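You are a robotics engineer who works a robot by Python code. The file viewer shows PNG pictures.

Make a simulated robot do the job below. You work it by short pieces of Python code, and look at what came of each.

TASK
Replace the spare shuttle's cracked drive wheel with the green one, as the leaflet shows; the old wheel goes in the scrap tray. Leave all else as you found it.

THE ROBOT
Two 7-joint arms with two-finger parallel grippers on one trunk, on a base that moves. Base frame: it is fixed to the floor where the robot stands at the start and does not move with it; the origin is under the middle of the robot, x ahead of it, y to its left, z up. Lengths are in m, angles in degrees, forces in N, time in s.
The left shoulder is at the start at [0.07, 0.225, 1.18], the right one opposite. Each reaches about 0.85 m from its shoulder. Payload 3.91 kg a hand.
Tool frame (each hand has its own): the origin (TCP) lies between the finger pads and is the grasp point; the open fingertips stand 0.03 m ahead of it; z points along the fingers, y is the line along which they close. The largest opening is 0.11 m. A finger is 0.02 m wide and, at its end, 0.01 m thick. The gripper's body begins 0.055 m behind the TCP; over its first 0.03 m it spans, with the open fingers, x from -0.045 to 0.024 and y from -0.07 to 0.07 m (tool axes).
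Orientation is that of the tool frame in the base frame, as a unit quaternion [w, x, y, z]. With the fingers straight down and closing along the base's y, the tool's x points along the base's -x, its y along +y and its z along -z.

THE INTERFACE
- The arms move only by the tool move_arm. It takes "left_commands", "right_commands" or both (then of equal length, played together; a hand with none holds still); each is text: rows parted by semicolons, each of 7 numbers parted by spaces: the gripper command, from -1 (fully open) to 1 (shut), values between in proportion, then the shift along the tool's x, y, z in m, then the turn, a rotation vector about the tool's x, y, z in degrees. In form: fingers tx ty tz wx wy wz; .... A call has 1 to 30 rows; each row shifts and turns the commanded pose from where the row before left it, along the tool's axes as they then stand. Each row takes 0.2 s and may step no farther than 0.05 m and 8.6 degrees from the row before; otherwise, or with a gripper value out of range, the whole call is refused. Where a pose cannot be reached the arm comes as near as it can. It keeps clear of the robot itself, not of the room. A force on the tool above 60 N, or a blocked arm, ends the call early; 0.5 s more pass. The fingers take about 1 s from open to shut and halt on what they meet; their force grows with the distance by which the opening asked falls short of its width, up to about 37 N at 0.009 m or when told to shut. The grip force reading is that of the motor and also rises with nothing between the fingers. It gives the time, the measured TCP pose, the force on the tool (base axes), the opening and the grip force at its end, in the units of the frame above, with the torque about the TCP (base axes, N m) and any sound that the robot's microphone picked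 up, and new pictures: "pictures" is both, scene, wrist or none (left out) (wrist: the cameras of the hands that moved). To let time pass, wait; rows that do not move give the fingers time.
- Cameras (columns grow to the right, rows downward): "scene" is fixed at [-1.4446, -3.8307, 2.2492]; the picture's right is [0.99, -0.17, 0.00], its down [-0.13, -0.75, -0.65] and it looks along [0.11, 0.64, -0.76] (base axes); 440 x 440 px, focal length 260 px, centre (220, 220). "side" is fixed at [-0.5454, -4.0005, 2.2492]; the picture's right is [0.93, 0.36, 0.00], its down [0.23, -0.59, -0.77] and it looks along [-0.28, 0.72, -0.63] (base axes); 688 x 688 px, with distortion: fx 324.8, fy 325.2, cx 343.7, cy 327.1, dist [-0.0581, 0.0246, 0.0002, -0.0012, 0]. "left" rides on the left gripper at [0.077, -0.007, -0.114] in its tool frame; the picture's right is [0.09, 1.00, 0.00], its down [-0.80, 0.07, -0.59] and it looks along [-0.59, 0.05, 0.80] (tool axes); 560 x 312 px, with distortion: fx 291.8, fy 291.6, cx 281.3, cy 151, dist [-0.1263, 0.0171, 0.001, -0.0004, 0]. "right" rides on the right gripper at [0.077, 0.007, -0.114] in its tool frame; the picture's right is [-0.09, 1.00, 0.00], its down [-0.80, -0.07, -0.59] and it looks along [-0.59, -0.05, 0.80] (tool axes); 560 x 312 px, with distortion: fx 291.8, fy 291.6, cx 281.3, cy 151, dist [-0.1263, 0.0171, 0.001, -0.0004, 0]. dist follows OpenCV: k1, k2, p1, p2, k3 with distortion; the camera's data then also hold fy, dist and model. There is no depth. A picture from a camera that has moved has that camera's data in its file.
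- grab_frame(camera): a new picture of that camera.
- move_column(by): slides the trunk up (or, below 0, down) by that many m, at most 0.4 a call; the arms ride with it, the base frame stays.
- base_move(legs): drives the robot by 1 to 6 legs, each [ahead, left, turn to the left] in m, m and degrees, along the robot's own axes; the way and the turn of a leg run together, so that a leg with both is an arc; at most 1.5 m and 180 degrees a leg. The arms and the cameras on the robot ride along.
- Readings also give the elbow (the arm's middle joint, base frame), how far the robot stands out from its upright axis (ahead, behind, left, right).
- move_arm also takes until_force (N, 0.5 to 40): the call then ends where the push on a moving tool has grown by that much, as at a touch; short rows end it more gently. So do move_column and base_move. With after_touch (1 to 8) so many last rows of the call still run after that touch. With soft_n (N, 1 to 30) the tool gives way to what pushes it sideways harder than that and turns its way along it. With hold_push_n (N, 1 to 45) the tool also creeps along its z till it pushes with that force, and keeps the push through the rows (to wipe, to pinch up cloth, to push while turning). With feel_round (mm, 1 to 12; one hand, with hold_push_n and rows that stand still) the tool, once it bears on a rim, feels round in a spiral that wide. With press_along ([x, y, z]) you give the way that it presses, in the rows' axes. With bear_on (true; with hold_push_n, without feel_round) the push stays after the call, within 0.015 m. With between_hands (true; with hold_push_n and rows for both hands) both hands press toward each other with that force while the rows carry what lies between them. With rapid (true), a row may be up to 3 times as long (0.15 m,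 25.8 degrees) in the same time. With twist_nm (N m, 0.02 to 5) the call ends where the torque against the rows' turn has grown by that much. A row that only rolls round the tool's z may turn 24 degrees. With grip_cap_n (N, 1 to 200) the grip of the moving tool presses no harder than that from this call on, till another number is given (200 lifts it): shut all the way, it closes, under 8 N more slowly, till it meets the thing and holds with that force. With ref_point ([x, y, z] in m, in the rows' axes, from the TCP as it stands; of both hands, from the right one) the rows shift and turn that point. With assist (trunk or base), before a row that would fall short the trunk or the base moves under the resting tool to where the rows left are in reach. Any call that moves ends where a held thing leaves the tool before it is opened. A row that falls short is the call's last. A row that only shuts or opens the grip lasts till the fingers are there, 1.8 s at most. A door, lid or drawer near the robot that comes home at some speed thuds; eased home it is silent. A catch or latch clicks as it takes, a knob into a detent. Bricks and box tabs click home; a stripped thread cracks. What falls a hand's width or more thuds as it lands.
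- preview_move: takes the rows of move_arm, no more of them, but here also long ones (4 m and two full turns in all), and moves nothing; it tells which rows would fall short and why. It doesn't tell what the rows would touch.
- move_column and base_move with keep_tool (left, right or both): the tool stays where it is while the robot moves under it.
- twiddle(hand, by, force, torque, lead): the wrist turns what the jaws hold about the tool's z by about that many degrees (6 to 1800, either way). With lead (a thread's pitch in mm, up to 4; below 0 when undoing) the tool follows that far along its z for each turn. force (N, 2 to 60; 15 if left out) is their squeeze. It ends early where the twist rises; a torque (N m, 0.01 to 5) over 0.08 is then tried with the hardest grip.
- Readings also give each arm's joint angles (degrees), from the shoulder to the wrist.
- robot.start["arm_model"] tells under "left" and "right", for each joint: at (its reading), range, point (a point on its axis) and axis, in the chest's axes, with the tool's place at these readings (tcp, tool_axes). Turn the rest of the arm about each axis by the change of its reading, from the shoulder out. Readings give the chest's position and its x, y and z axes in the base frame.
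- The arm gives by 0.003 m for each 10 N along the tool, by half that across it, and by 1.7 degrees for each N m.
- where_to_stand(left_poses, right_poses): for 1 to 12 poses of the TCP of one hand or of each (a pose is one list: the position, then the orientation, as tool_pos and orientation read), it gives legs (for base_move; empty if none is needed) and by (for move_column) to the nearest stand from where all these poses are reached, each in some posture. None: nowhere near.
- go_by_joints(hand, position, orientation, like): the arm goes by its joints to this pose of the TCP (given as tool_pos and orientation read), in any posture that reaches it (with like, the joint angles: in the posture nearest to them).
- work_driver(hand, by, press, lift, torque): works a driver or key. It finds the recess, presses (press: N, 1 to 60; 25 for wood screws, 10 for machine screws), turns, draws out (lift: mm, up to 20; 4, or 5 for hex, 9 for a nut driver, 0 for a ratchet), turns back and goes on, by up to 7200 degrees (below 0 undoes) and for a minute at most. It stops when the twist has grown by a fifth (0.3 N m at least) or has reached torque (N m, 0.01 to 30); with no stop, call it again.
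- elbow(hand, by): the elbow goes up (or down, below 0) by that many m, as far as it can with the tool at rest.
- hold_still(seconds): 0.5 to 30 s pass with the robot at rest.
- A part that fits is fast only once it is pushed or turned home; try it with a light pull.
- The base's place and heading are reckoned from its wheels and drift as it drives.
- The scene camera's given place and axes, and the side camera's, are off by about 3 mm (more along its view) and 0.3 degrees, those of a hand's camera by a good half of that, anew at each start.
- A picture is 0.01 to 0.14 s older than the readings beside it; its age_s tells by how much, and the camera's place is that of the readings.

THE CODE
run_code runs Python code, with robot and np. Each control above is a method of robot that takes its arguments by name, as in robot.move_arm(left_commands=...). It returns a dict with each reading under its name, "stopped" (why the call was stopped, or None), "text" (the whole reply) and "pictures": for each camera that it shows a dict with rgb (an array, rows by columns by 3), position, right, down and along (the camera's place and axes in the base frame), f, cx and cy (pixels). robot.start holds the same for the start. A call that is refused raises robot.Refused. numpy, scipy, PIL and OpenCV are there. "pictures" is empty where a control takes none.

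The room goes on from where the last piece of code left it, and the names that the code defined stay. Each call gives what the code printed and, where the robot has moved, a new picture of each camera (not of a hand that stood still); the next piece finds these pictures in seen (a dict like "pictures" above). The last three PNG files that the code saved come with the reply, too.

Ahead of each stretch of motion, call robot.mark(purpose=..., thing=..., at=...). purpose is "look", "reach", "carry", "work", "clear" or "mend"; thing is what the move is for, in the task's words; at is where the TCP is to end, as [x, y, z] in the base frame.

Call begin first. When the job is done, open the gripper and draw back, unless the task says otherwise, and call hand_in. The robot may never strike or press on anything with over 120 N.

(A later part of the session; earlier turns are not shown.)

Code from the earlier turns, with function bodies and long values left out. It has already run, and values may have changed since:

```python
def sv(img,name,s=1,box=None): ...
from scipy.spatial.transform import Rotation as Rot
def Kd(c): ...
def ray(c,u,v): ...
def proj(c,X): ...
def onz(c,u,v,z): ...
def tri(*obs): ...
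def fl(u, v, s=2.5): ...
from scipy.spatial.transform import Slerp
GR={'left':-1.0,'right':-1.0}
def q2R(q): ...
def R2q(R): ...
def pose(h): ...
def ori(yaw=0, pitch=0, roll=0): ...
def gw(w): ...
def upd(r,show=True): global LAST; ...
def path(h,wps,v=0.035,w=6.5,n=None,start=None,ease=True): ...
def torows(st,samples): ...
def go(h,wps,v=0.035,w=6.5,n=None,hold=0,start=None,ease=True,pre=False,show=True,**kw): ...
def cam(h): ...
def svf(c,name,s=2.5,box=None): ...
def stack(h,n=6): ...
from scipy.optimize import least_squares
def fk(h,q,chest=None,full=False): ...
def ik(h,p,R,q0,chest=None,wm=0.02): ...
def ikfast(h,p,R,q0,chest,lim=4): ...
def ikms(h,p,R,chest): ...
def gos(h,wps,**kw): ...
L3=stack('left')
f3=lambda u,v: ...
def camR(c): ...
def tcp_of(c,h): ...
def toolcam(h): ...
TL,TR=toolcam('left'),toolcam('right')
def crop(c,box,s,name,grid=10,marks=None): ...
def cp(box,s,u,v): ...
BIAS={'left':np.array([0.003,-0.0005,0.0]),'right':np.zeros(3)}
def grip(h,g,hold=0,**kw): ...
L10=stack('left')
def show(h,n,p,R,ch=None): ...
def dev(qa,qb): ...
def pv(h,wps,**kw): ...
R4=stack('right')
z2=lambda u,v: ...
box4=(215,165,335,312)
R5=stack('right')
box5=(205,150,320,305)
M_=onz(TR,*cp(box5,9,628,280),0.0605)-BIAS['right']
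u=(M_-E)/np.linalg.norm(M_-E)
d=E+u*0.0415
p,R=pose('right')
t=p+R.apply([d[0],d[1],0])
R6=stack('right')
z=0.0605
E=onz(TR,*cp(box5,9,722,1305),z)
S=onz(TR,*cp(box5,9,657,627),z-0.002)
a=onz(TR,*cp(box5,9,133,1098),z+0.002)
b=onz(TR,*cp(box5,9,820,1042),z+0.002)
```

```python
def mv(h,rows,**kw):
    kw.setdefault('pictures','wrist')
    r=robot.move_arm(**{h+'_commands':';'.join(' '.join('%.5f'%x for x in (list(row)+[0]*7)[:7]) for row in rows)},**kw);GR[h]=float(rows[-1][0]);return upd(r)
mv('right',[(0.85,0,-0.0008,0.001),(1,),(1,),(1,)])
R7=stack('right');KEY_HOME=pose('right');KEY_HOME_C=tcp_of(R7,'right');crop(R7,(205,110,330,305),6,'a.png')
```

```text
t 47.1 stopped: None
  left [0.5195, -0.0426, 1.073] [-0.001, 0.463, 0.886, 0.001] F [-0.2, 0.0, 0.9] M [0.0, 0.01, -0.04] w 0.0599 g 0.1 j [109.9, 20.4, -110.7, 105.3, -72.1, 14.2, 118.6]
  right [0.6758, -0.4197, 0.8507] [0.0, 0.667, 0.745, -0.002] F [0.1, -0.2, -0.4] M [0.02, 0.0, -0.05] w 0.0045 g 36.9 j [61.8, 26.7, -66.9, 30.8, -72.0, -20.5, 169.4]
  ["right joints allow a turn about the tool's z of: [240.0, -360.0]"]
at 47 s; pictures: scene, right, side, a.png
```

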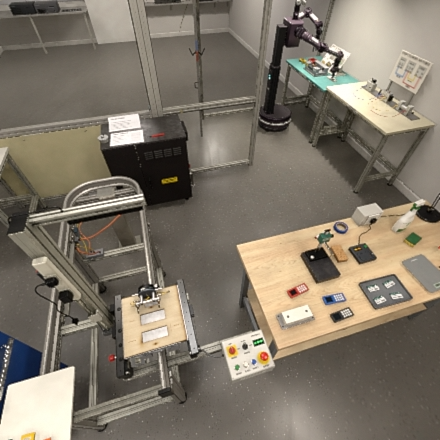

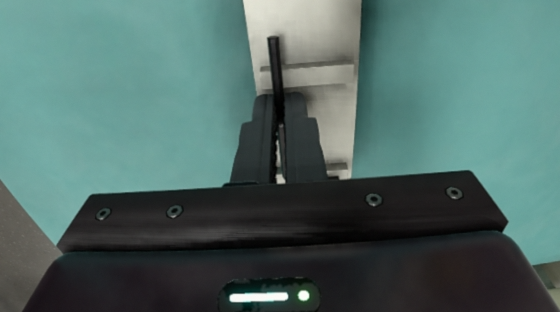

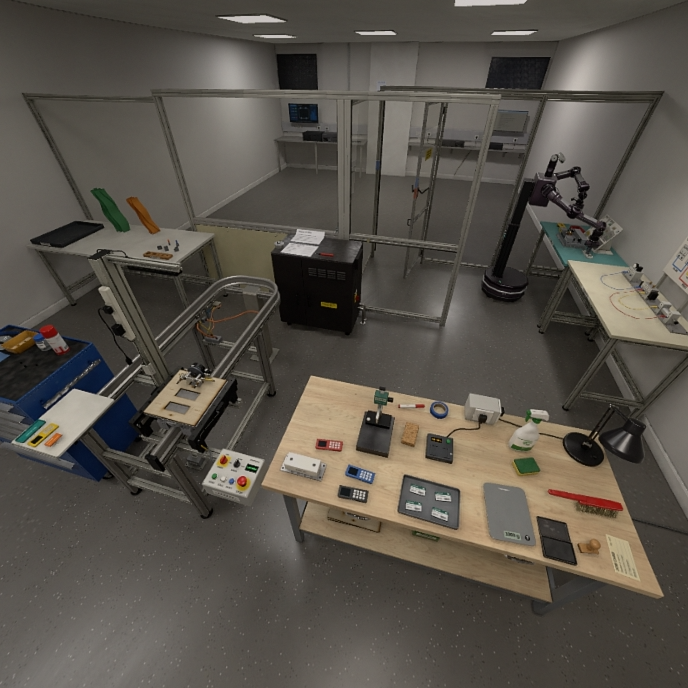

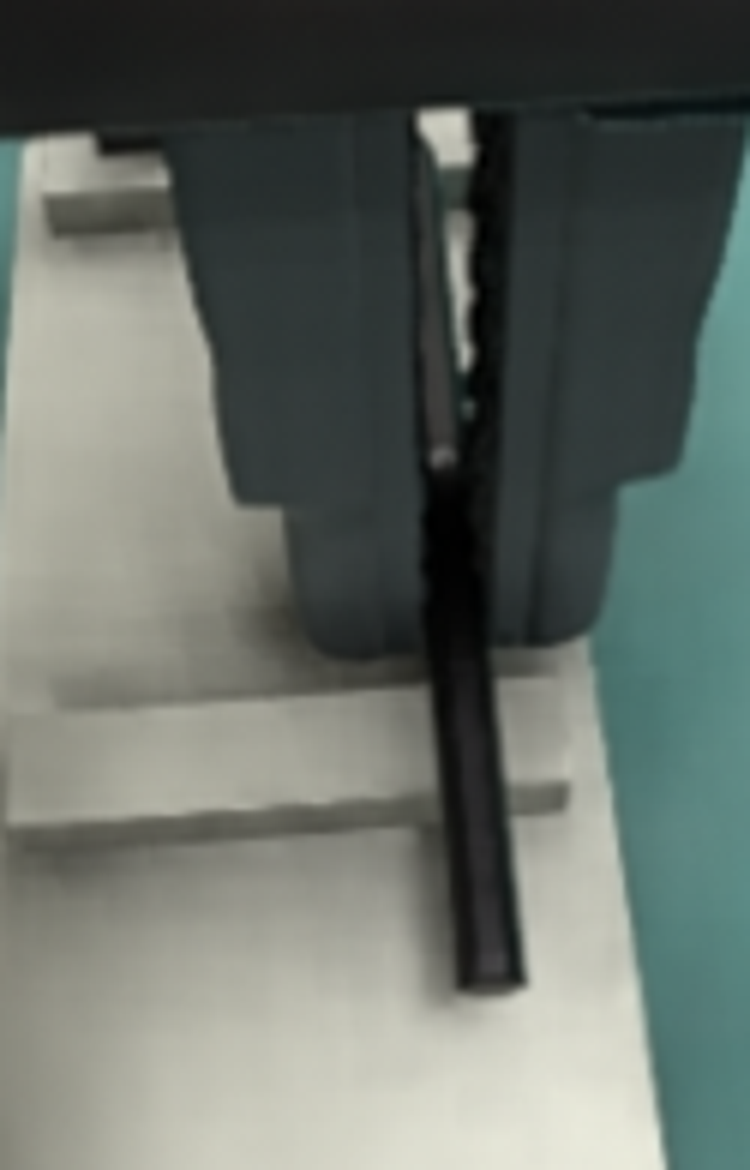

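```python
def go2(wl,wr,n,pre=False,ease=True,**kw):
    a=torows(*path('left',wl,n=n,ease=ease));b=torows(*path('right',wr,n=n,ease=ease))
    t=robot.preview_move(left_commands=';'.join(a),right_commands=';'.join(b))['text']
    mx=max(np.linalg.norm([float(x) for x in r.split()[4:]]) for r in a+b);mt=max(np.linalg.norm([float(x) for x in r.split()[1:4]]) for r in a+b)
    if pre or 'every row is in reach' not in t:
        print('not moved:',t,mx,mt);return
    kw.setdefault('pictures','wrist')
    r=robot.move_arm(left_commands=';'.join(a),right_commands=';'.join(b),**kw)
    GR['left']=float(a[-1].split()[0]);GR['right']=float(b[-1].split()[0]);return upd(r)
p,R=pose('right')
KP=np.array([0.56,-0.13,1.04]);RP=ori(35,90);TP=KP-RP.apply([0,0,0.0224])
sl=Slerp([0,1],Rot.concatenate([R,RP]));print(np.degrees((R.inv()*RP).magnitude()))
wr=[(p+[-0.003,0,0.045],R,None),((0.62,-0.38,1.02),sl(0.4),None),((0.56,-0.27,1.05),sl(0.8),None),(TP,RP,None)]
wl=[((0.535,-0.075,1.17),ori(-55),gw(0.04)),((0.552,-0.115,1.175),ori(-55),gw(0.04))]
go2(wl,wr,26,pre=True)
st,sm=path('right',wr,n=26)
for p_,R_,g_ in sm[::2]: print(p_.round(3),'cam',(p_+R_.apply([0.09,0,-0.114])).round(3),'wrist',(p_+R_.apply([0,0,-0.19])).round(3))
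```

```text
137.77781168152902
not moved: every row is in reach 6.8787276439760285 0.02352498246545574
[ 0.675 -0.42   0.871] cam [ 0.665 -0.33   0.985] wrist [ 0.675 -0.419  1.061]
[ 0.671 -0.419  0.907] cam [ 0.654 -0.328  1.019] wrist [ 0.664 -0.416  1.097]
[ 0.664 -0.416  0.939] cam [ 0.622 -0.323  1.042] wrist [ 0.633 -0.404  1.126]
[ 0.653 -0.409  0.97 ] cam [ 0.586 -0.316  1.06 ] wrist [ 0.594 -0.392  1.15 ]
[ 0.639 -0.398  0.997] cam [ 0.547 -0.311  1.068] wrist [ 0.551 -0.379  1.164]
[ 0.624 -0.384  1.016] cam [ 0.51  -0.309  1.064] wrist [ 0.508 -0.369  1.166]
[ 0.61  -0.368  1.028] cam [ 0.479 -0.31   1.051] wrist [ 0.469 -0.363  1.156]
[ 0.594 -0.346  1.038] cam [ 0.453 -0.308  1.035] wrist [ 0.434 -0.356  1.141]
[ 0.578 -0.318  1.046] cam [ 0.436 -0.303  1.018] wrist [ 0.407 -0.347  1.123]
[ 0.565 -0.286  1.05 ] cam [ 0.429 -0.294  1.   ] wrist [ 0.39  -0.336  1.103]
[ 0.556 -0.25   1.05 ] cam [ 0.43  -0.279  0.983] wrist [ 0.382 -0.32   1.083]
[ 0.548 -0.205  1.046] cam [ 0.436 -0.251  0.967] wrist [ 0.381 -0.293  1.063]
[ 0.543 -0.161  1.042] cam [ 0.444 -0.221  0.955] wrist [ 0.384 -0.264  1.047]
at 47 s; pictures: scene, side
```

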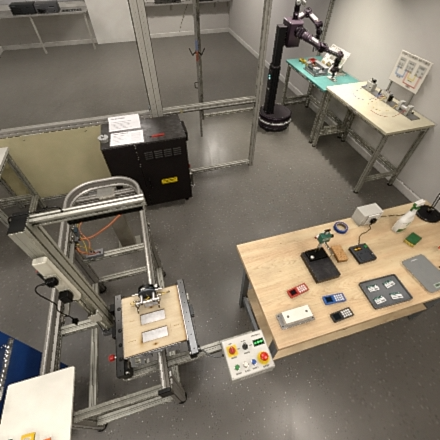

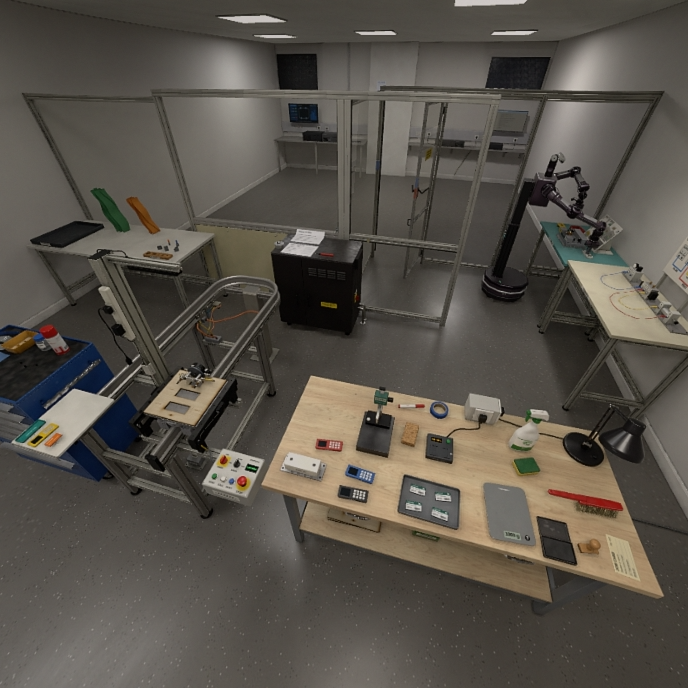

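```python
a=torows(*path('left',wl,n=26));b=torows(*path('right',wr,n=26))
dl=ori(-55).inv().apply(np.array([0.56,-0.13,1.092])-np.array(wl[-1][0]))
t=robot.preview_move(left_commands=';'.join(a+['0.3 %f %f %f 0 0 0'%tuple(dl/2)]*2),right_commands=';'.join(b+['1 0 0 0 0 0 0']*2))['text'];print(t)
if 'every row' in t:
    robot.mark(purpose='carry',thing='hex key (hand over to the left hand)',at=TP.round(3).tolist())
    go2(wl,wr,26)
    L11=stack('left');R8=stack('right');svf(L11,'l.png',3);svf(R8,'r.png',3)
```

```text
every row is in reach
t 53.5 stopped: None
  left [0.5534, -0.1109, 1.1731] [0.002, 0.463, 0.886, -0.003] F [0.7, -0.3, 1.1] M [0.0, 0.0, -0.02] w 0.0407 g 0.0 j [124.3, 5.9, -112.4, 89.6, -71.4, 33.9, 117.6]
  right [0.5435, -0.1421, 1.0388] [0.675, -0.214, 0.674, 0.21] F [0.0, 1.2, -0.3] M [0.03, -0.02, 0.04] w 0.0045 g 37.3 j [13.5, 50.7, -69.2, 117.5, 34.4, -3.7, 33.1]
  ["left joints allow a turn about the tool's z of: [320.0, -60.0]", "right joints allow a turn about the tool's z of: [170.0, -210.0]"]
at 54 s; pictures: scene, right, left, side, l.png, r.png
```

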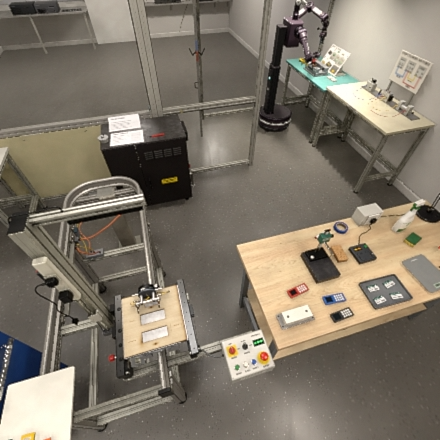

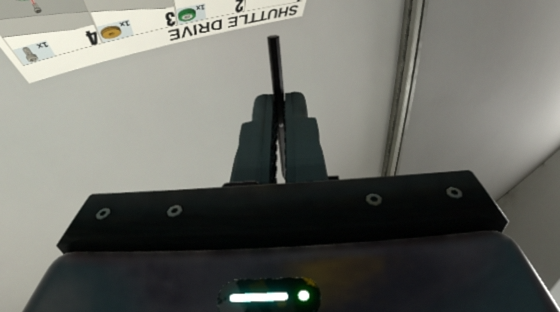

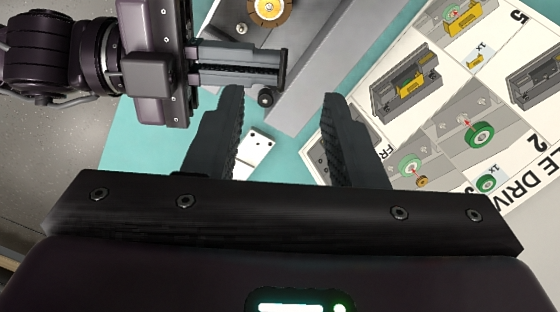

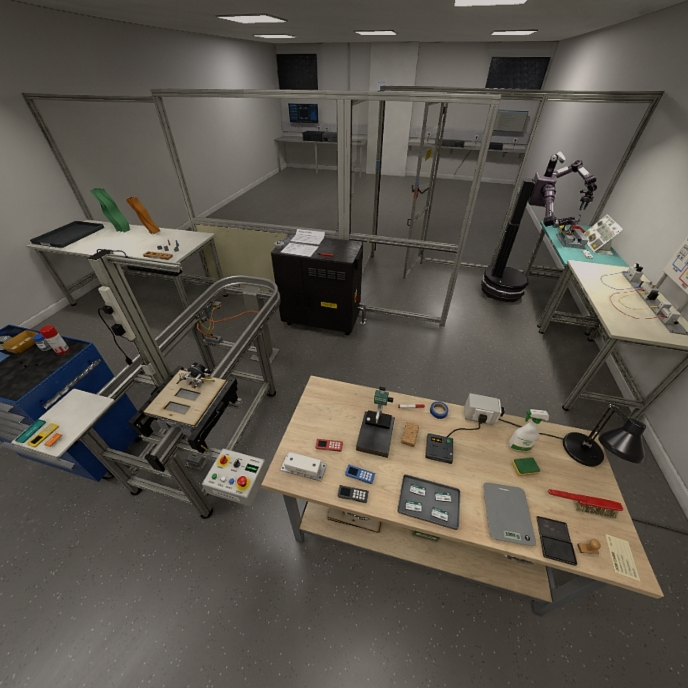

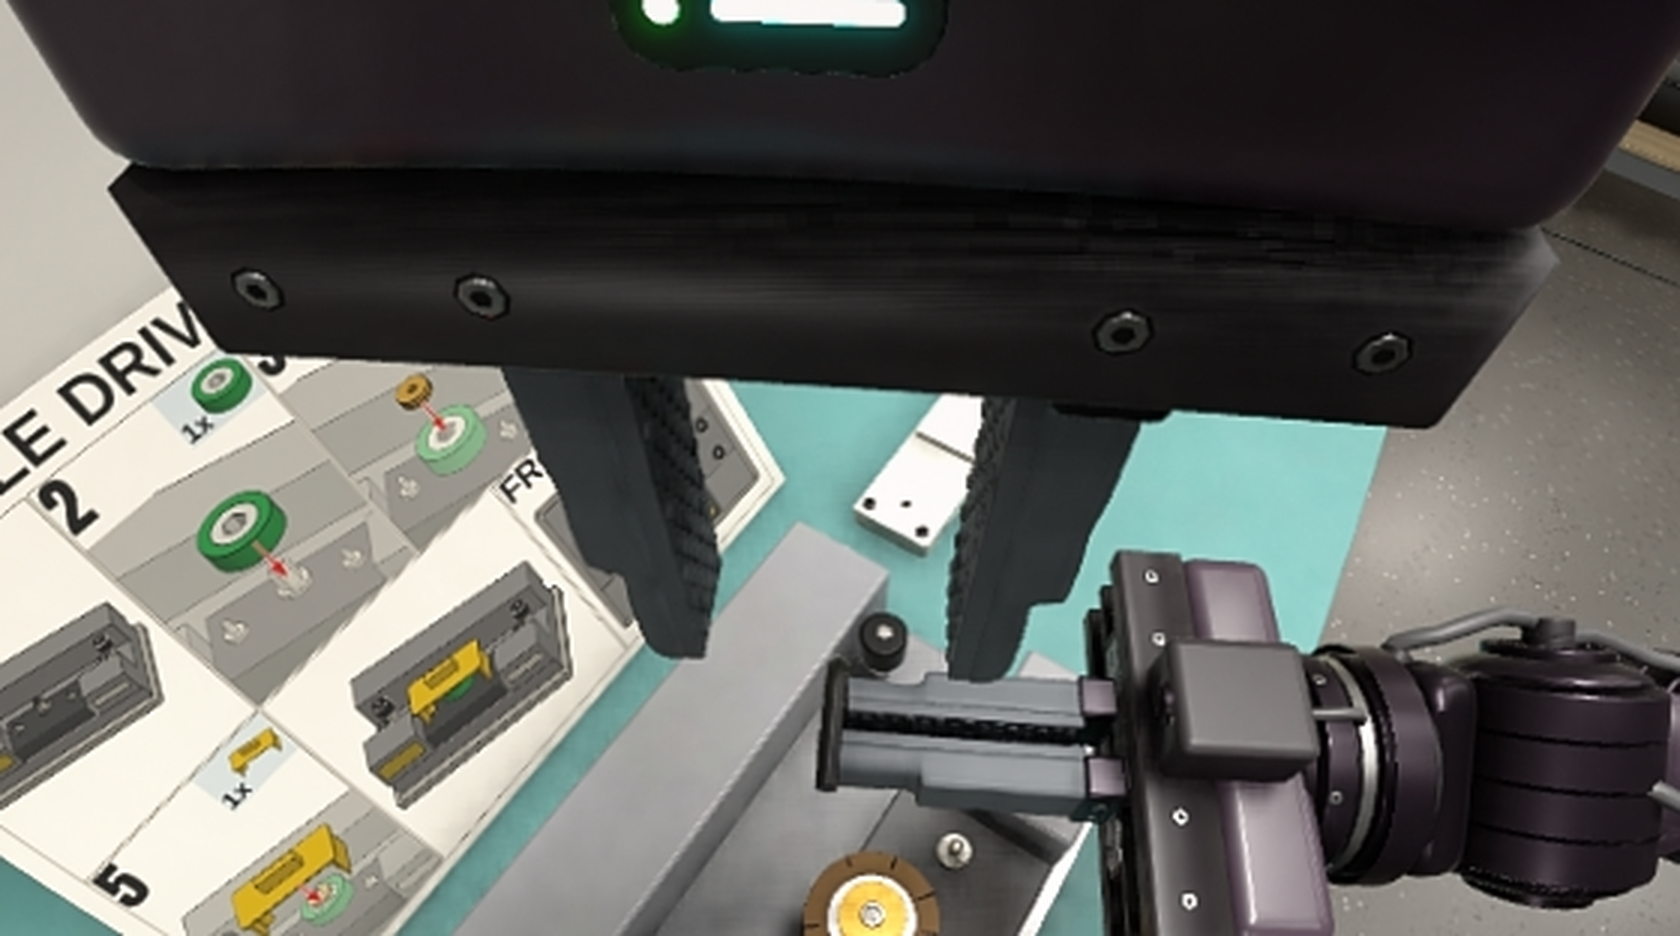

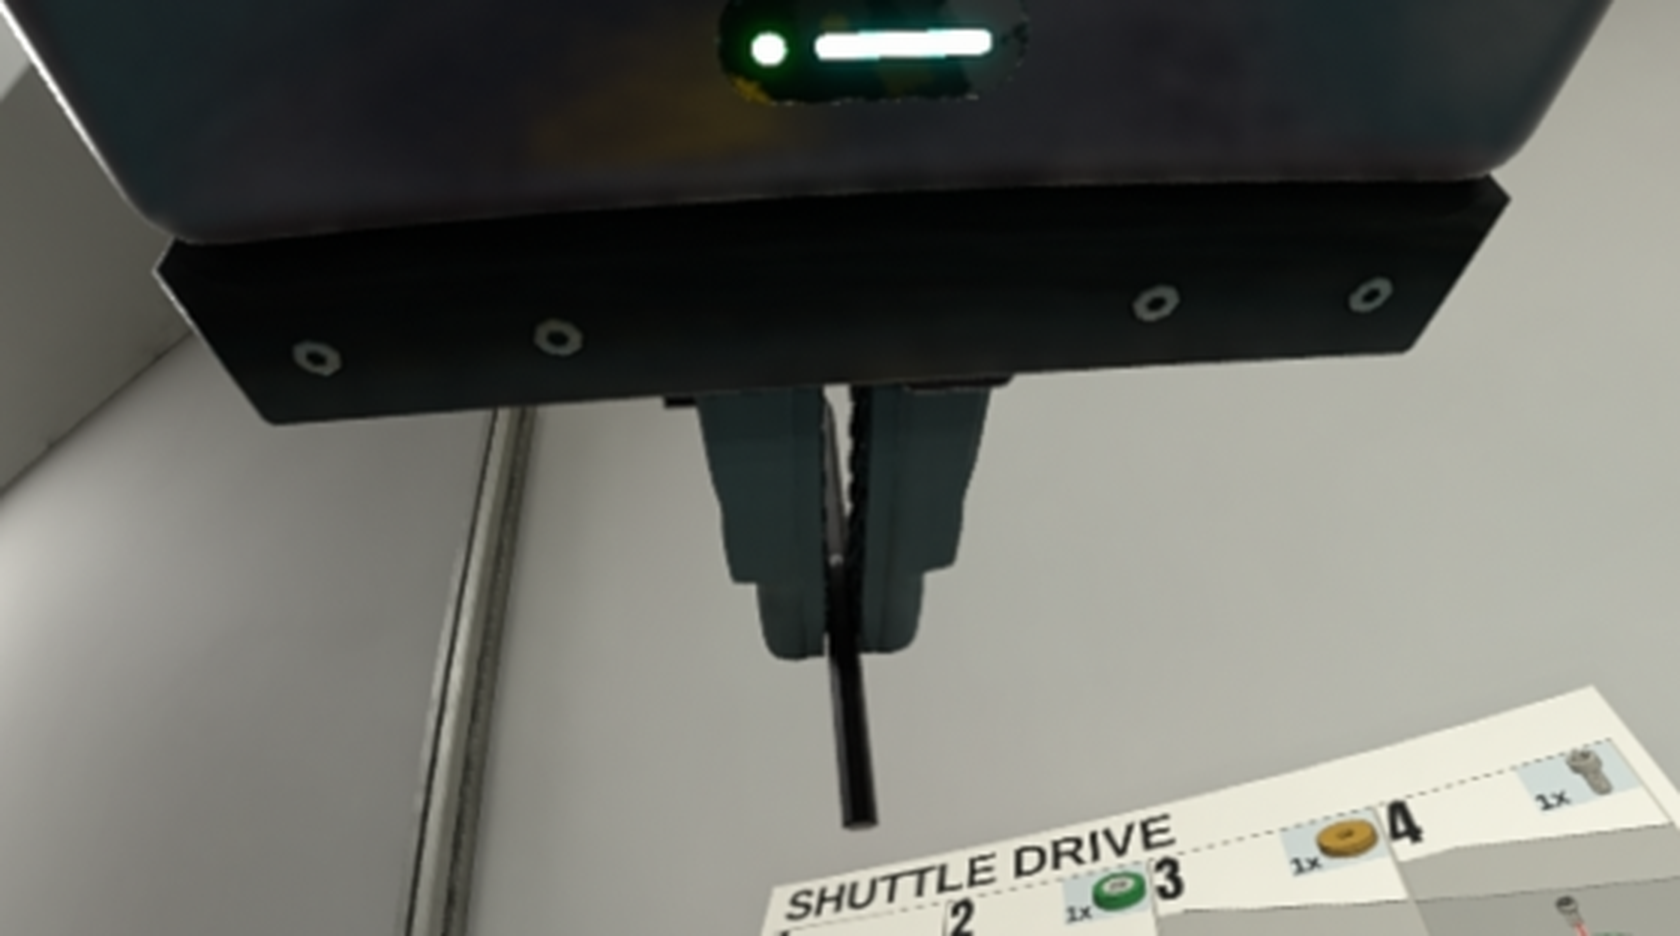

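```python
pr,Rr=pose('right');prc,Rrc=tcp_of(R8,'right');print(pr,prc,pose('left')[0],tcp_of(L11,'left')[0])
print('screw',tri((L10,*f3(929,629)),(L11,*f3(872,914))))
KA=(pr+prc)/2+Rr.apply([0,0,0.0224]);print(KA)
pl,Rl=pose('left');plm=(pl+tcp_of(L11,'left')[0])/2
z=plm[2]-(KA[2]+0.047);print('cam',onz(TL,*f3(838,668),z),onz(TL,*f3(826,786),z),'kin',Rl.inv().apply(KA+[0,0,0.047]-plm))
t=np.array([KA[0],KA[1],1.128])+(pl-plm)
robot.mark(purpose='reach',thing='hex key',at=t.round(3).tolist())
gos('left',[(t,ori(-55),gw(0.022))],v=0.02)
L12=stack('left');R9=stack('right');svf(L12,'l.png',3);svf(R9,'r.png',3)
```

```text
[ 0.5435 -0.1421  1.0388] [ 0.5433 -0.1408  1.0393] [ 0.5534 -0.1109  1.1731] [ 0.5537 -0.1094  1.1732]
screw (array([ 0.5305, -0.1084,  0.9188]), [0.001, 0.001])
[ 0.5618 -0.1286  1.039 ]
cam [-0.0135 -0.0008  0.0871] [ 0.0162 -0.0005  0.0871] kin [-0.0193 -0.0035  0.0872]
t 54.8 stopped: None
  left [0.5608, -0.1303, 1.1279] [-0.001, 0.46, 0.888, 0.003] F [0.0, 0.3, -0.5] M [-0.01, -0.01, 0.01] w 0.0222 g 0.0 j [119.2, 1.0, -115.2, 85.3, -68.1, 30.9, 119.2]
  right [0.5435, -0.1419, 1.0392] [0.675, -0.213, 0.674, 0.21] F [-1.2, 0.1, 0.6] M [-0.05, -0.03, 0.03] w 0.0045 g 36.7 j [13.5, 50.6, -69.2, 117.4, 34.5, -3.6, 33.0]
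  ["left joints allow a turn about the tool's z of: [180.0, -60.0]"]
at 55 s; pictures: scene, left, side, l.png, r.png
```

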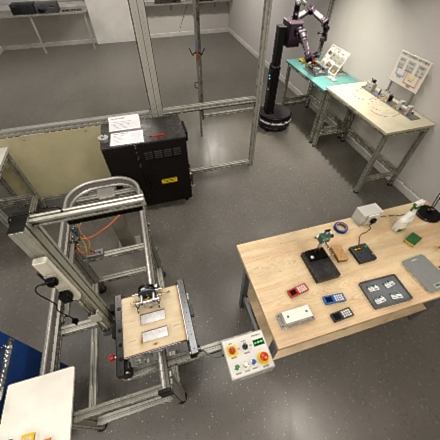

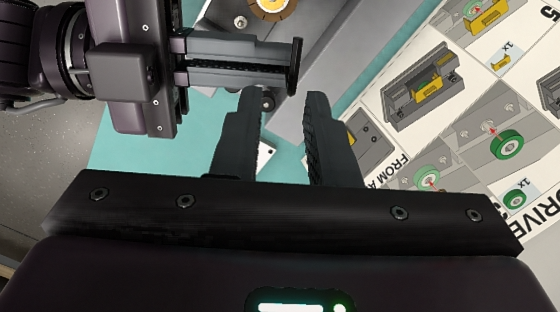

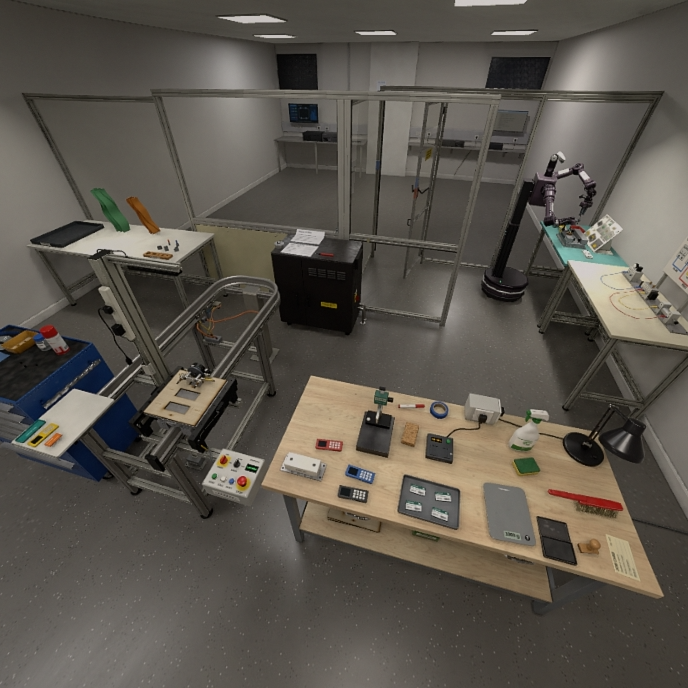

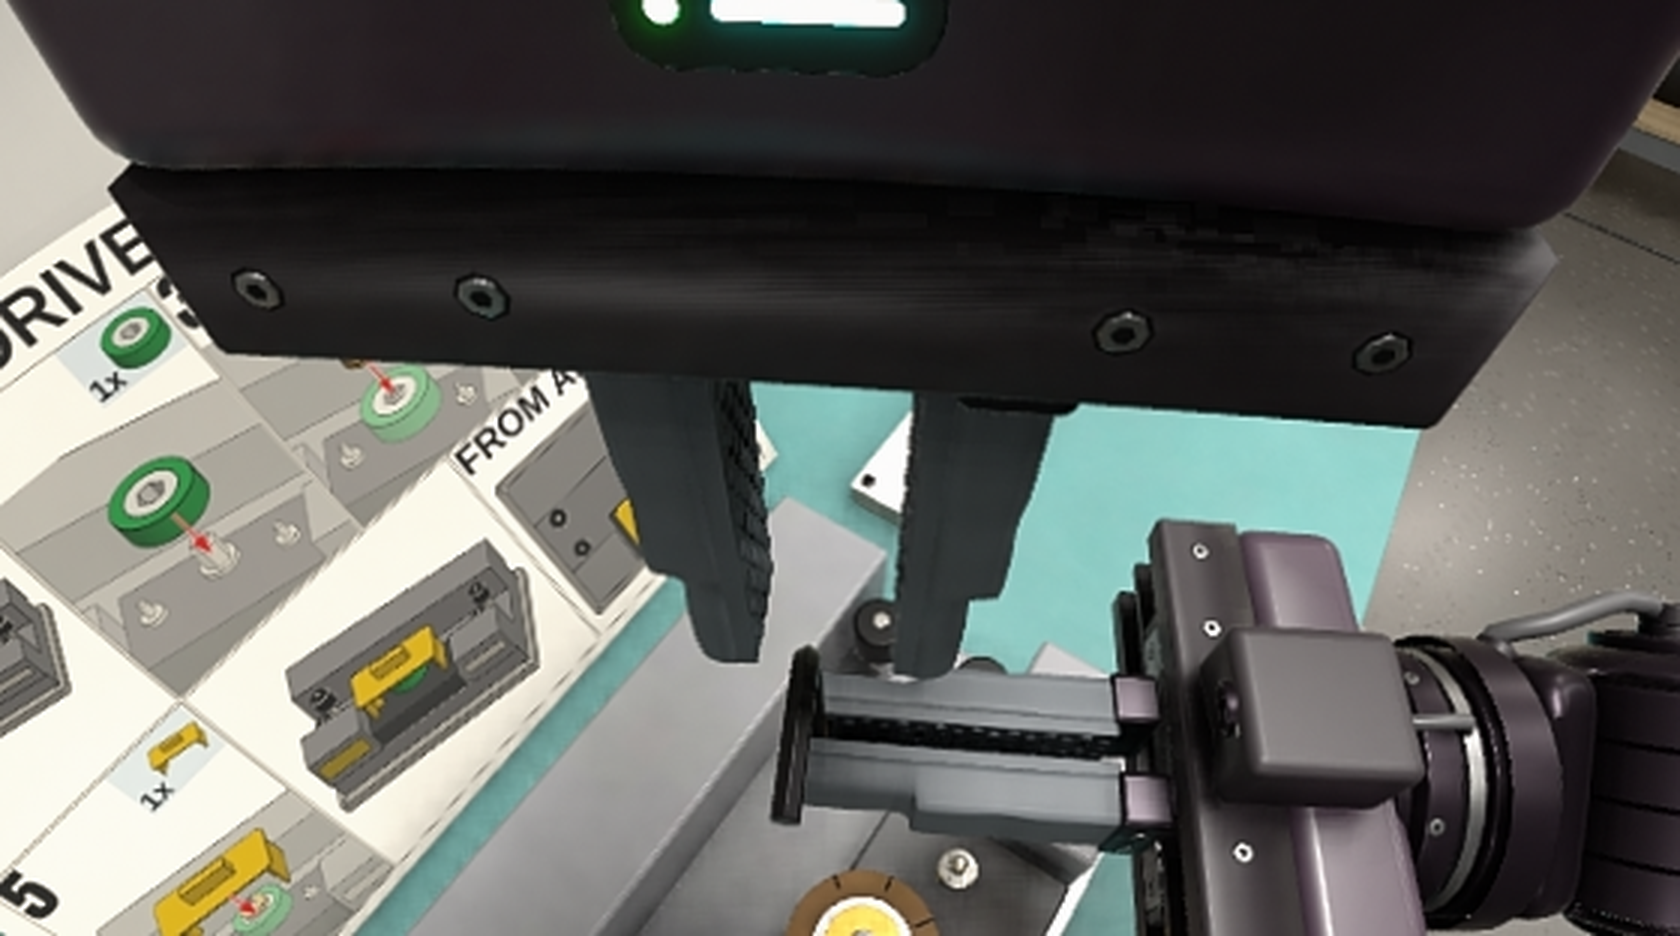

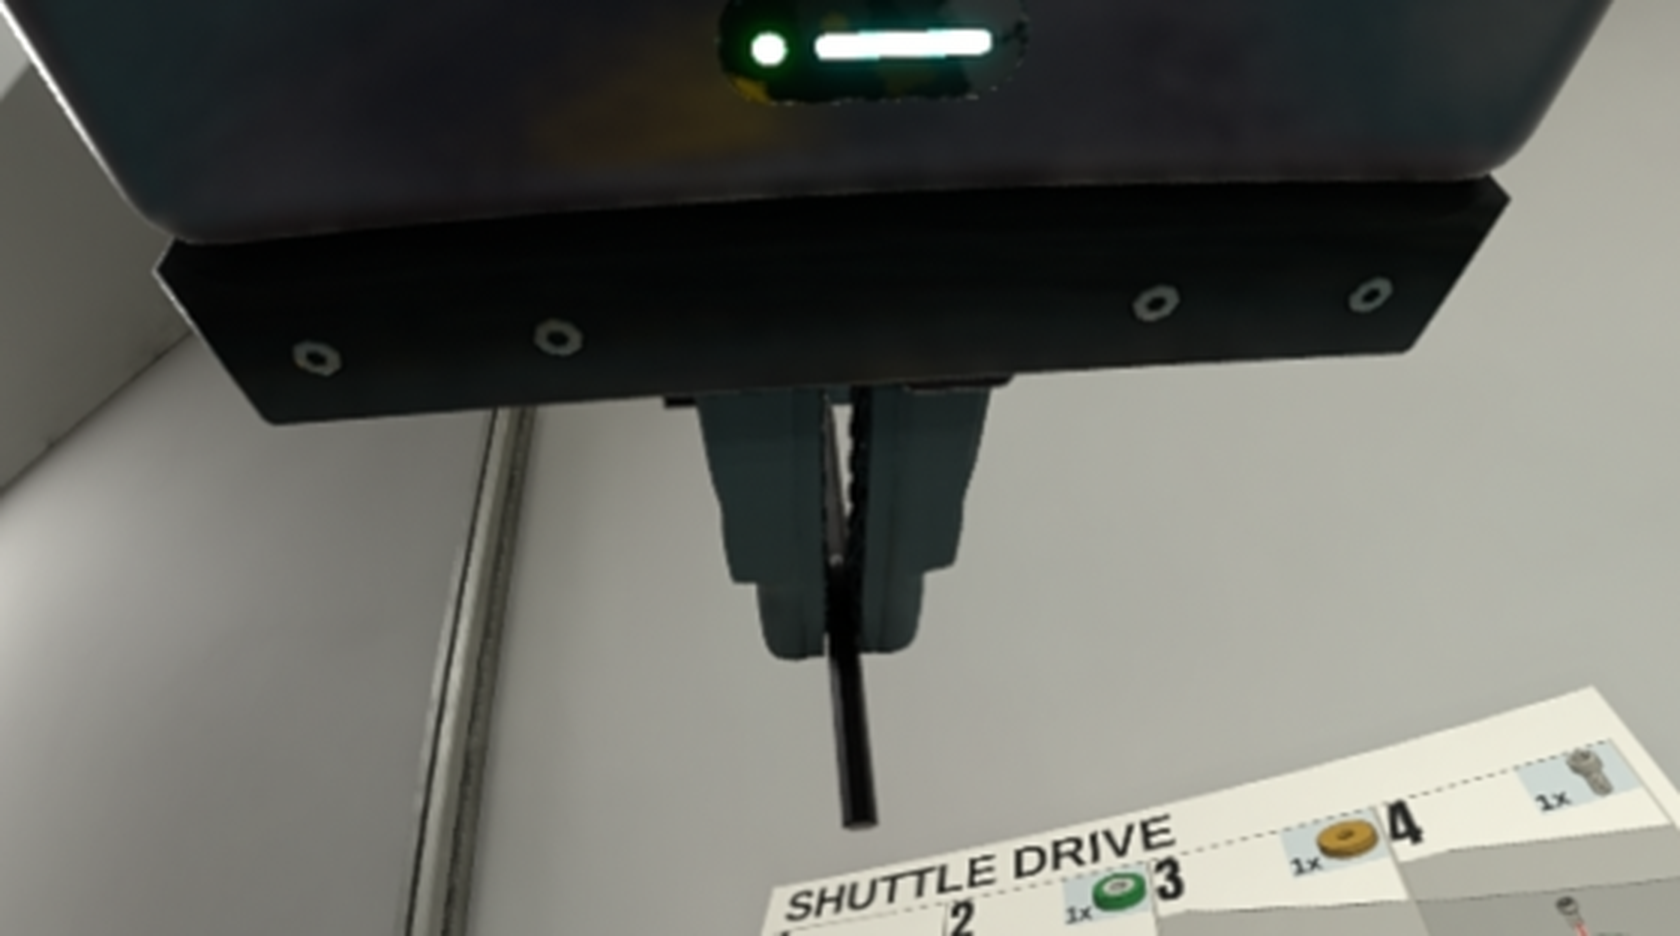

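```python
def mkcam(h,x):
    c=dict(TL0 if h=='left' else TR0);M=Rot.from_rotvec(x[3:6]).as_matrix()@camR(c)
    c['position']=np.array(c['position'])+x[:3];c['right'],c['down'],c['along']=M.T;return c
# average the mount rotation over all pictures (readings vs camera data)
TL0,TR0=dict(TL),dict(TR)
obsL=[(fl(431,533),(0,1,0.1098)),(fl(958,575),(0,-1,0.1098)),(f3(622,650),(0,1,0.0701)),(f3(1037,683),(0,-1,0.0701)),(f3(707,659),(0,1,0.0397)),(f3(946,678),(0,-1,0.0397)),(f3(652,653),(0,1,0.0599)),(f3(1003,681),(0,-1,0.0599)),(f3(756,662),(0,1,0.0222)),(f3(895,674),(0,-1,0.0222)),
      (fl(452,461),(1,1,0.1098)),(fl(948,493),(1,-1,0.1098)),(f3(644,560),(1,1,0.0701)),(f3(1029,591),(1,-1,0.0701)),(f3(670,562),(1,1,0.0599))]
obsR=[(fl(442,563),(0,1,0.1097)),(fl(951,520),(0,-1,0.1097)),(f3(670,666),(0,1,0.0601)),(f3(1011,639),(0,-1,0.0601)),(f3(754,660),(0,1,0.0296)),(f3(928,646),(0,-1,0.0296)),
      (f3(673,572),(1,1,0.0601)),(f3(993,551),(1,-1,0.0601)),(f3(541,581),(1,1,0.1097)),(f3(1116,544),(1,-1,0.1097))]
scL=[f3(*p) for p in((257,289),(482,297),(1122,332),(1382,353))];scR=[f3(*p) for p in((316,355),(558,336),(1156,301),(1370,293))]
coL=[f3(*p) for p in((108,187),(1559,260))];coR=[f3(*p) for p in((155,270),(1511,201))]
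def res(x):
    cl,cr=mkcam('left',x[:6]),mkcam('right',x[6:12]);r=[]
    sx,sz,y1,y2,sx2,sz2,ex,ey,ez,gap,hw,tz=x[12:]
    for c,obs,sc,co in((cl,obsL,scL,coL),(cr,obsR,scR,coR)):
        for uv,(far,s,w) in obs: r+=list((proj(c,[(-hw if far else hw),s*(w/2+gap),tz])[0]-uv)/0.7)
        for uv,X in zip(sc,([sx,y1,sz],[sx2,y2,sz2],[sx2,-y2,sz2],[sx,-y1,sz])): r+=list((proj(c,X)[0]-uv)/0.4)
        for uv,X in zip(co,([ex,ey,ez],[ex,-ey,ez])): r+=list((proj(c,X)[0]-uv)/0.7)
    r+=list(x[0:3]/0.0018)+list(x[3:6]/0.004)+list(x[6:9]/0.0018)+list(x[9:12]/0.004)
    r+=[(hw-0.01)/0.0005,(tz-0.03)/0.0007,(sx-sx2)/0.0002,(sx-0.02)/0.01,(ex-0.02)/0.01]
    return np.array(r)
x0=np.r_[np.zeros(12),0.02,-0.06,0.05,0.03,0.02,-0.06,0.02,0.06,-0.07,0.001,0.01,0.03]
s=least_squares(res,x0,x_scale=0.001);print(s.x[:3],np.degrees(s.x[3:6]),s.x[6:9],np.degrees(s.x[9:12]),s.x[12:],np.round(s.fun,1))
print(np.sqrt(np.diag(np.linalg.inv(s.jac.T@s.jac)))[:12])
CAL=s.x.copy();TLc,TRc=mkcam('left',s.x[:6]),mkcam('right',s.x[6:12])
box=(235,195,315,290);crop(L12,box,12,'a.png')
```

```text
[-0.0036 -0.0005  0.0034] [-0.3552 -0.3132 -0.1029] [-0.0006 -0.0004 -0.0009] [-0.1284  0.2103 -0.2169] [ 0.0243 -0.0657  0.0451  0.0247  0.0243 -0.0657  0.0237  0.054  -0.0755
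  0.001   0.0095  0.0296] [ 0.8 -0.2  1.1 -0.1 -0.1 -0.2  1.5 -0.1  0.2  0.5  0.   0.4  0.8  0.
 -0.6 -0.1 -0.  -0.1 -0.1  0.3 -0.7  0.9  0.7 -1.6 -0.2  0.1 -0.3  1.4
 -0.4  0.1 -0.2 -0.3  0.2  0.3 -0.3 -0.1 -0.4  0.3 -0.2 -1.   0.1  0.1
 -0.3  0.7 -0.1 -1.4  1.   0.2 -0.1 -0.   0.5  0.1 -0.2 -0.1  1.4 -1.1
  0.5  0.  -0.3 -0.9  0.5  1.4 -0.8 -0.   0.   0.   0.6 -0.2 -0.6 -0.1
 -0.1 -0.2 -0.4  1.2 -2.  -0.3  1.9 -1.6 -1.4 -0.4 -0.3 -0.2 -0.5 -0.6
  0.9 -0.9 -1.1 -0.5 -0.2  0.4  0.4]
[0.0005 0.0003 0.0008 0.0016 0.0028 0.0018 0.0005 0.0003 0.0008 0.0015
 0.0028 0.0018]
at 55 s; pictures: a.png
```

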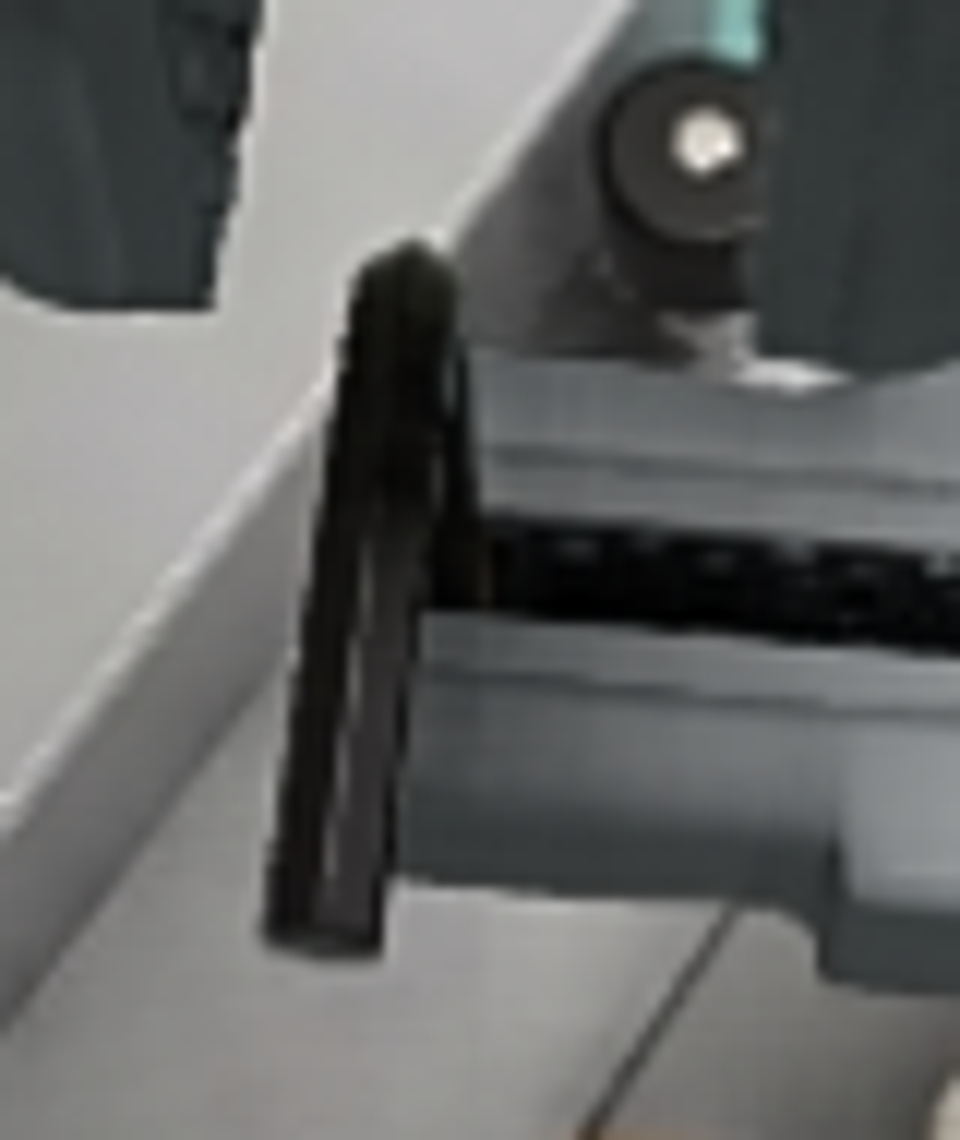

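```python
TC={'left':TLc,'right':TRc}
def fix(c,h):
    """picture with the calibrated mount"""
    p,R=tcp_of(c,h);d=dict(c);t=TC[h];d['position']=p+R.apply(t['position']);d['right'],d['down'],d['along']=(R.as_matrix()@camR(t)).T;return d
pl,Rl=pose('left');plm=(pl+tcp_of(L12,'left')[0])/2;print(plm,'kin',Rl.inv().apply(KA+[0,0,0.047]-plm))
print('short end',onz(TLc,*cp(box,12,322,945),0.042),'bend',onz(TLc,*cp(box,12,398,330),0.042),'gap',onz(TLc,*cp(box,12,500,515),0.079),onz(TLc,*cp(box,12,500,617),0.079))
print('tri end',tri((fix(L11,'left'),*f3(826,786)),(fix(L12,'left'),*cp(box,12,322,945))))
print('screw',tri((fix(L10,'left'),*f3(929,629)),(fix(L11,'left'),*f3(872,914))))
print('roller FR',tri((fix(L10,'left'),*f3(1030,430)),(fix(L3,'left'),*f3(1062,461))))
print('roller FL',tri((fix(L10,'left'),*f3(686,921)),(fix(L3,'left'),*f3(441,859))),'BL',tri((fix(L10,'left'),*f3(565,828)),(fix(L3,'left'),*f3(377,716))))
print('hole',tri((fix(L11,'left'),*f3(906,504)),(fix(R4,'right'),*f3(591,913))))
print('key in right: end',onz(TRc,*f3(860,825),0.0224))
```

```text
[ 0.5613 -0.1298  1.1286] kin [0.0005 0.0009 0.0425]
short end [0.033  0.0049 0.042 ] bend [0.004  0.0047 0.042 ] gap [-0.0019  0.0006  0.079 ] [0.0042 0.0001 0.079 ]
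tri end (array([ 0.5477, -0.1002,  1.0827]), [0.0001, 0.0001])
screw (array([ 0.5351, -0.1122,  0.9149]), [0.0013, 0.0013])
roller FR (array([ 0.5595, -0.2222,  0.9014]), [0.0005, 0.0005])
roller FL (array([0.5356, 0.0067, 0.8981]), [0.0008, 0.0008]) BL (array([0.585 , 0.0122, 0.8992]), [0.0009, 0.0009])
hole (array([ 0.6857, -0.341 ,  0.8119]), [0.0013, 0.0013])
key in right: end [ 0.042  -0.      0.0224]
at 55 s; pictures: none, as the robot has not moved
```

```python
print('long arm right edge',onz(TLc,*cp(box,12,468,345),0.050),onz(TLc,*cp(box,12,492,590),0.079))
print('finger end',onz(TLc,*cp(box,12,397,875),0.099),'step',onz(TLc,*cp(box,12,822,975),0.099))
pr,Rr=pose('right');prm=(pr+tcp_of(R9,'right')[0])/2
def R2L(X): return Rl.inv().apply(prm+Rr.apply(X)-plm)
pts=[[x,0,0.0224] for x in np.linspace(-0.045,-0.01,6)]+[[-0.0465,y,0.0224] for y in np.linspace(0,0.033,6)]
pts+=[[-0.0095,s*0.0033,z] for s in(-1,1) for z in np.linspace(-0.03,0.0296,8)]+[[0.0095,0.012,0.0296],[-0.0095,0.012,0.0296]]
scr=[[0.0243,0.0451,-0.0657]]
crop(L12,(235,180,400,300),8,'a.png',marks=proj(TLc,R2L(np.array(pts))))
print((Rl.inv()*Rr).as_matrix())
```

```text
long arm right edge [0.0009 0.0018 0.05  ] [0.0026 0.0007 0.079 ]
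finger end [0.0134 0.0055 0.099 ] step [ 0.0173 -0.0199  0.099 ]
[[-0.009   0.9999 -0.0072]
 [-0.0044  0.0071  1.    ]
 [ 0.9999  0.009   0.0043]]
at 55 s; pictures: a.png
```

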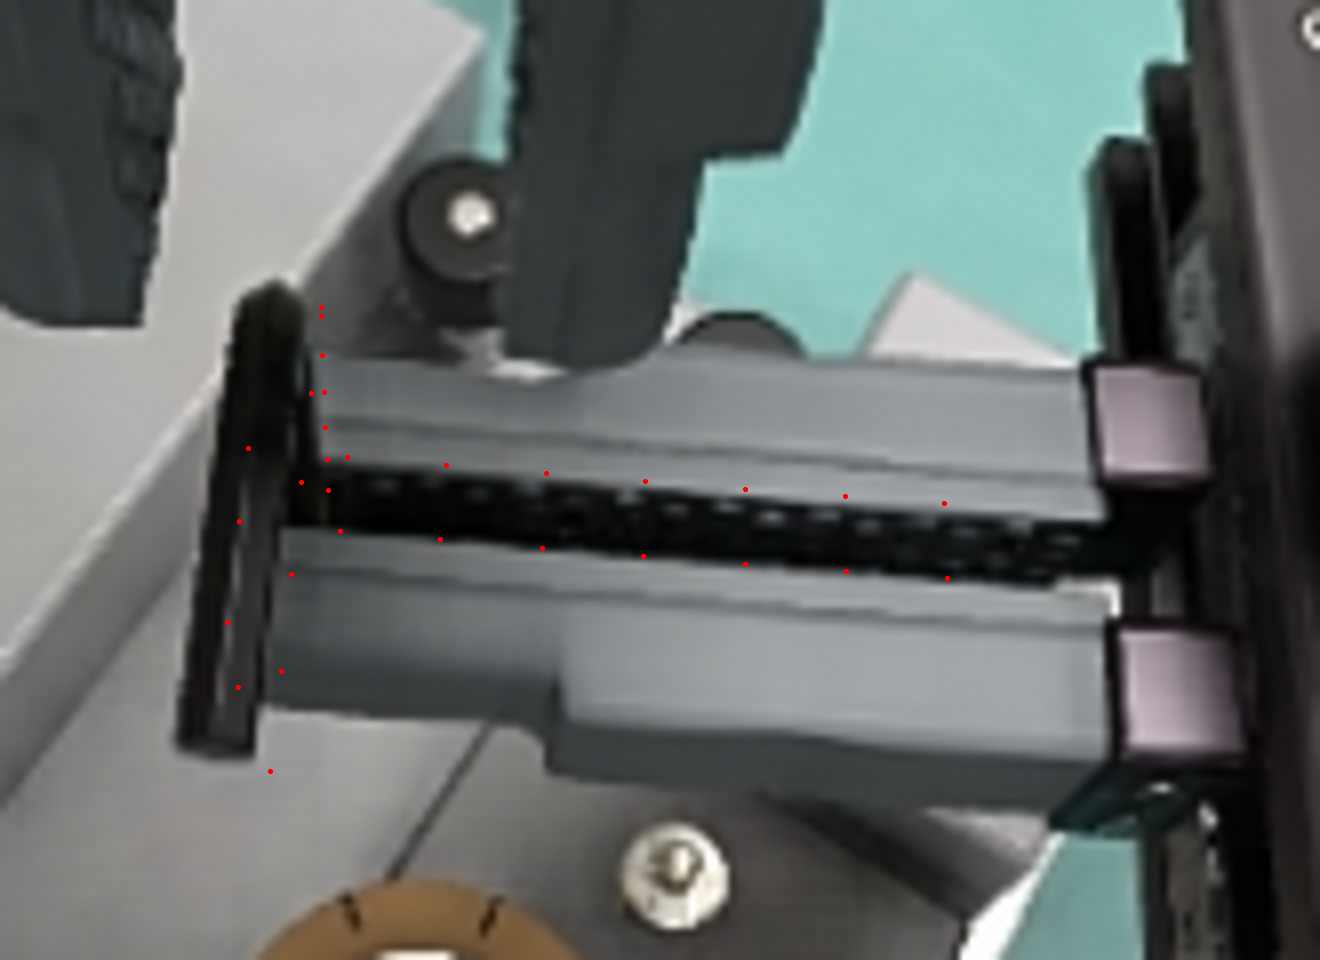

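```python
def onx(c,u,v,x):
    o,r=ray(c,u,v); return o+r*(x-o[0])/r[0]
print('step in right frame',onx(TRc,*f3(734,582),0.0095),onx(TRc,*f3(955,566),0.0095))
pl,Rl=pose('left')
t=pl+Rl.apply([0.0012,0.004,0.0385])
Rt=Rr*Rot.from_matrix(np.array([[0,1,0],[0,0,1],[1,0,0]]).T)
print(t,(Rl.inv()*Rt).as_rotvec(degrees=True))
robot.mark(purpose='reach',thing='hex key',at=t.round(3).tolist())
gos('left',[(t,ori(-55),gw(0.014))],v=0.01,until_force=5)
L13=stack('left');crop(L13,(225,150,335,290),8,'a.png');R10=stack('right');crop(R10,(205,110,350,305),5,'b.png')
```

```text
step in right frame [0.0095 0.0165 0.0013] [ 0.0095 -0.0175  0.0014]
[ 0.5634 -0.1268  1.0894] [ 0.2479 -0.517   0.4102]
t 56.9 stopped: None
  left [0.5636, -0.1255, 1.0888] [0.0, 0.463, 0.886, 0.0] F [1.6, 0.5, 0.2] M [0.0, 0.0, -0.01] w 0.014 g 0.0 j [114.7, 1.4, -117.0, 85.6, -65.4, 26.4, 119.0]
  right [0.5435, -0.1419, 1.0392] [0.675, -0.214, 0.674, 0.211] F [0.0, 0.2, -0.9] M [-0.01, -0.03, 0.01] w 0.0045 g 37.5 j [13.5, 50.6, -69.2, 117.4, 34.5, -3.6, 33.0]
  ["left joints allow a turn about the tool's z of: [310.0, -60.0]"]
at 57 s; pictures: scene, left, side, a.png, b.png
```

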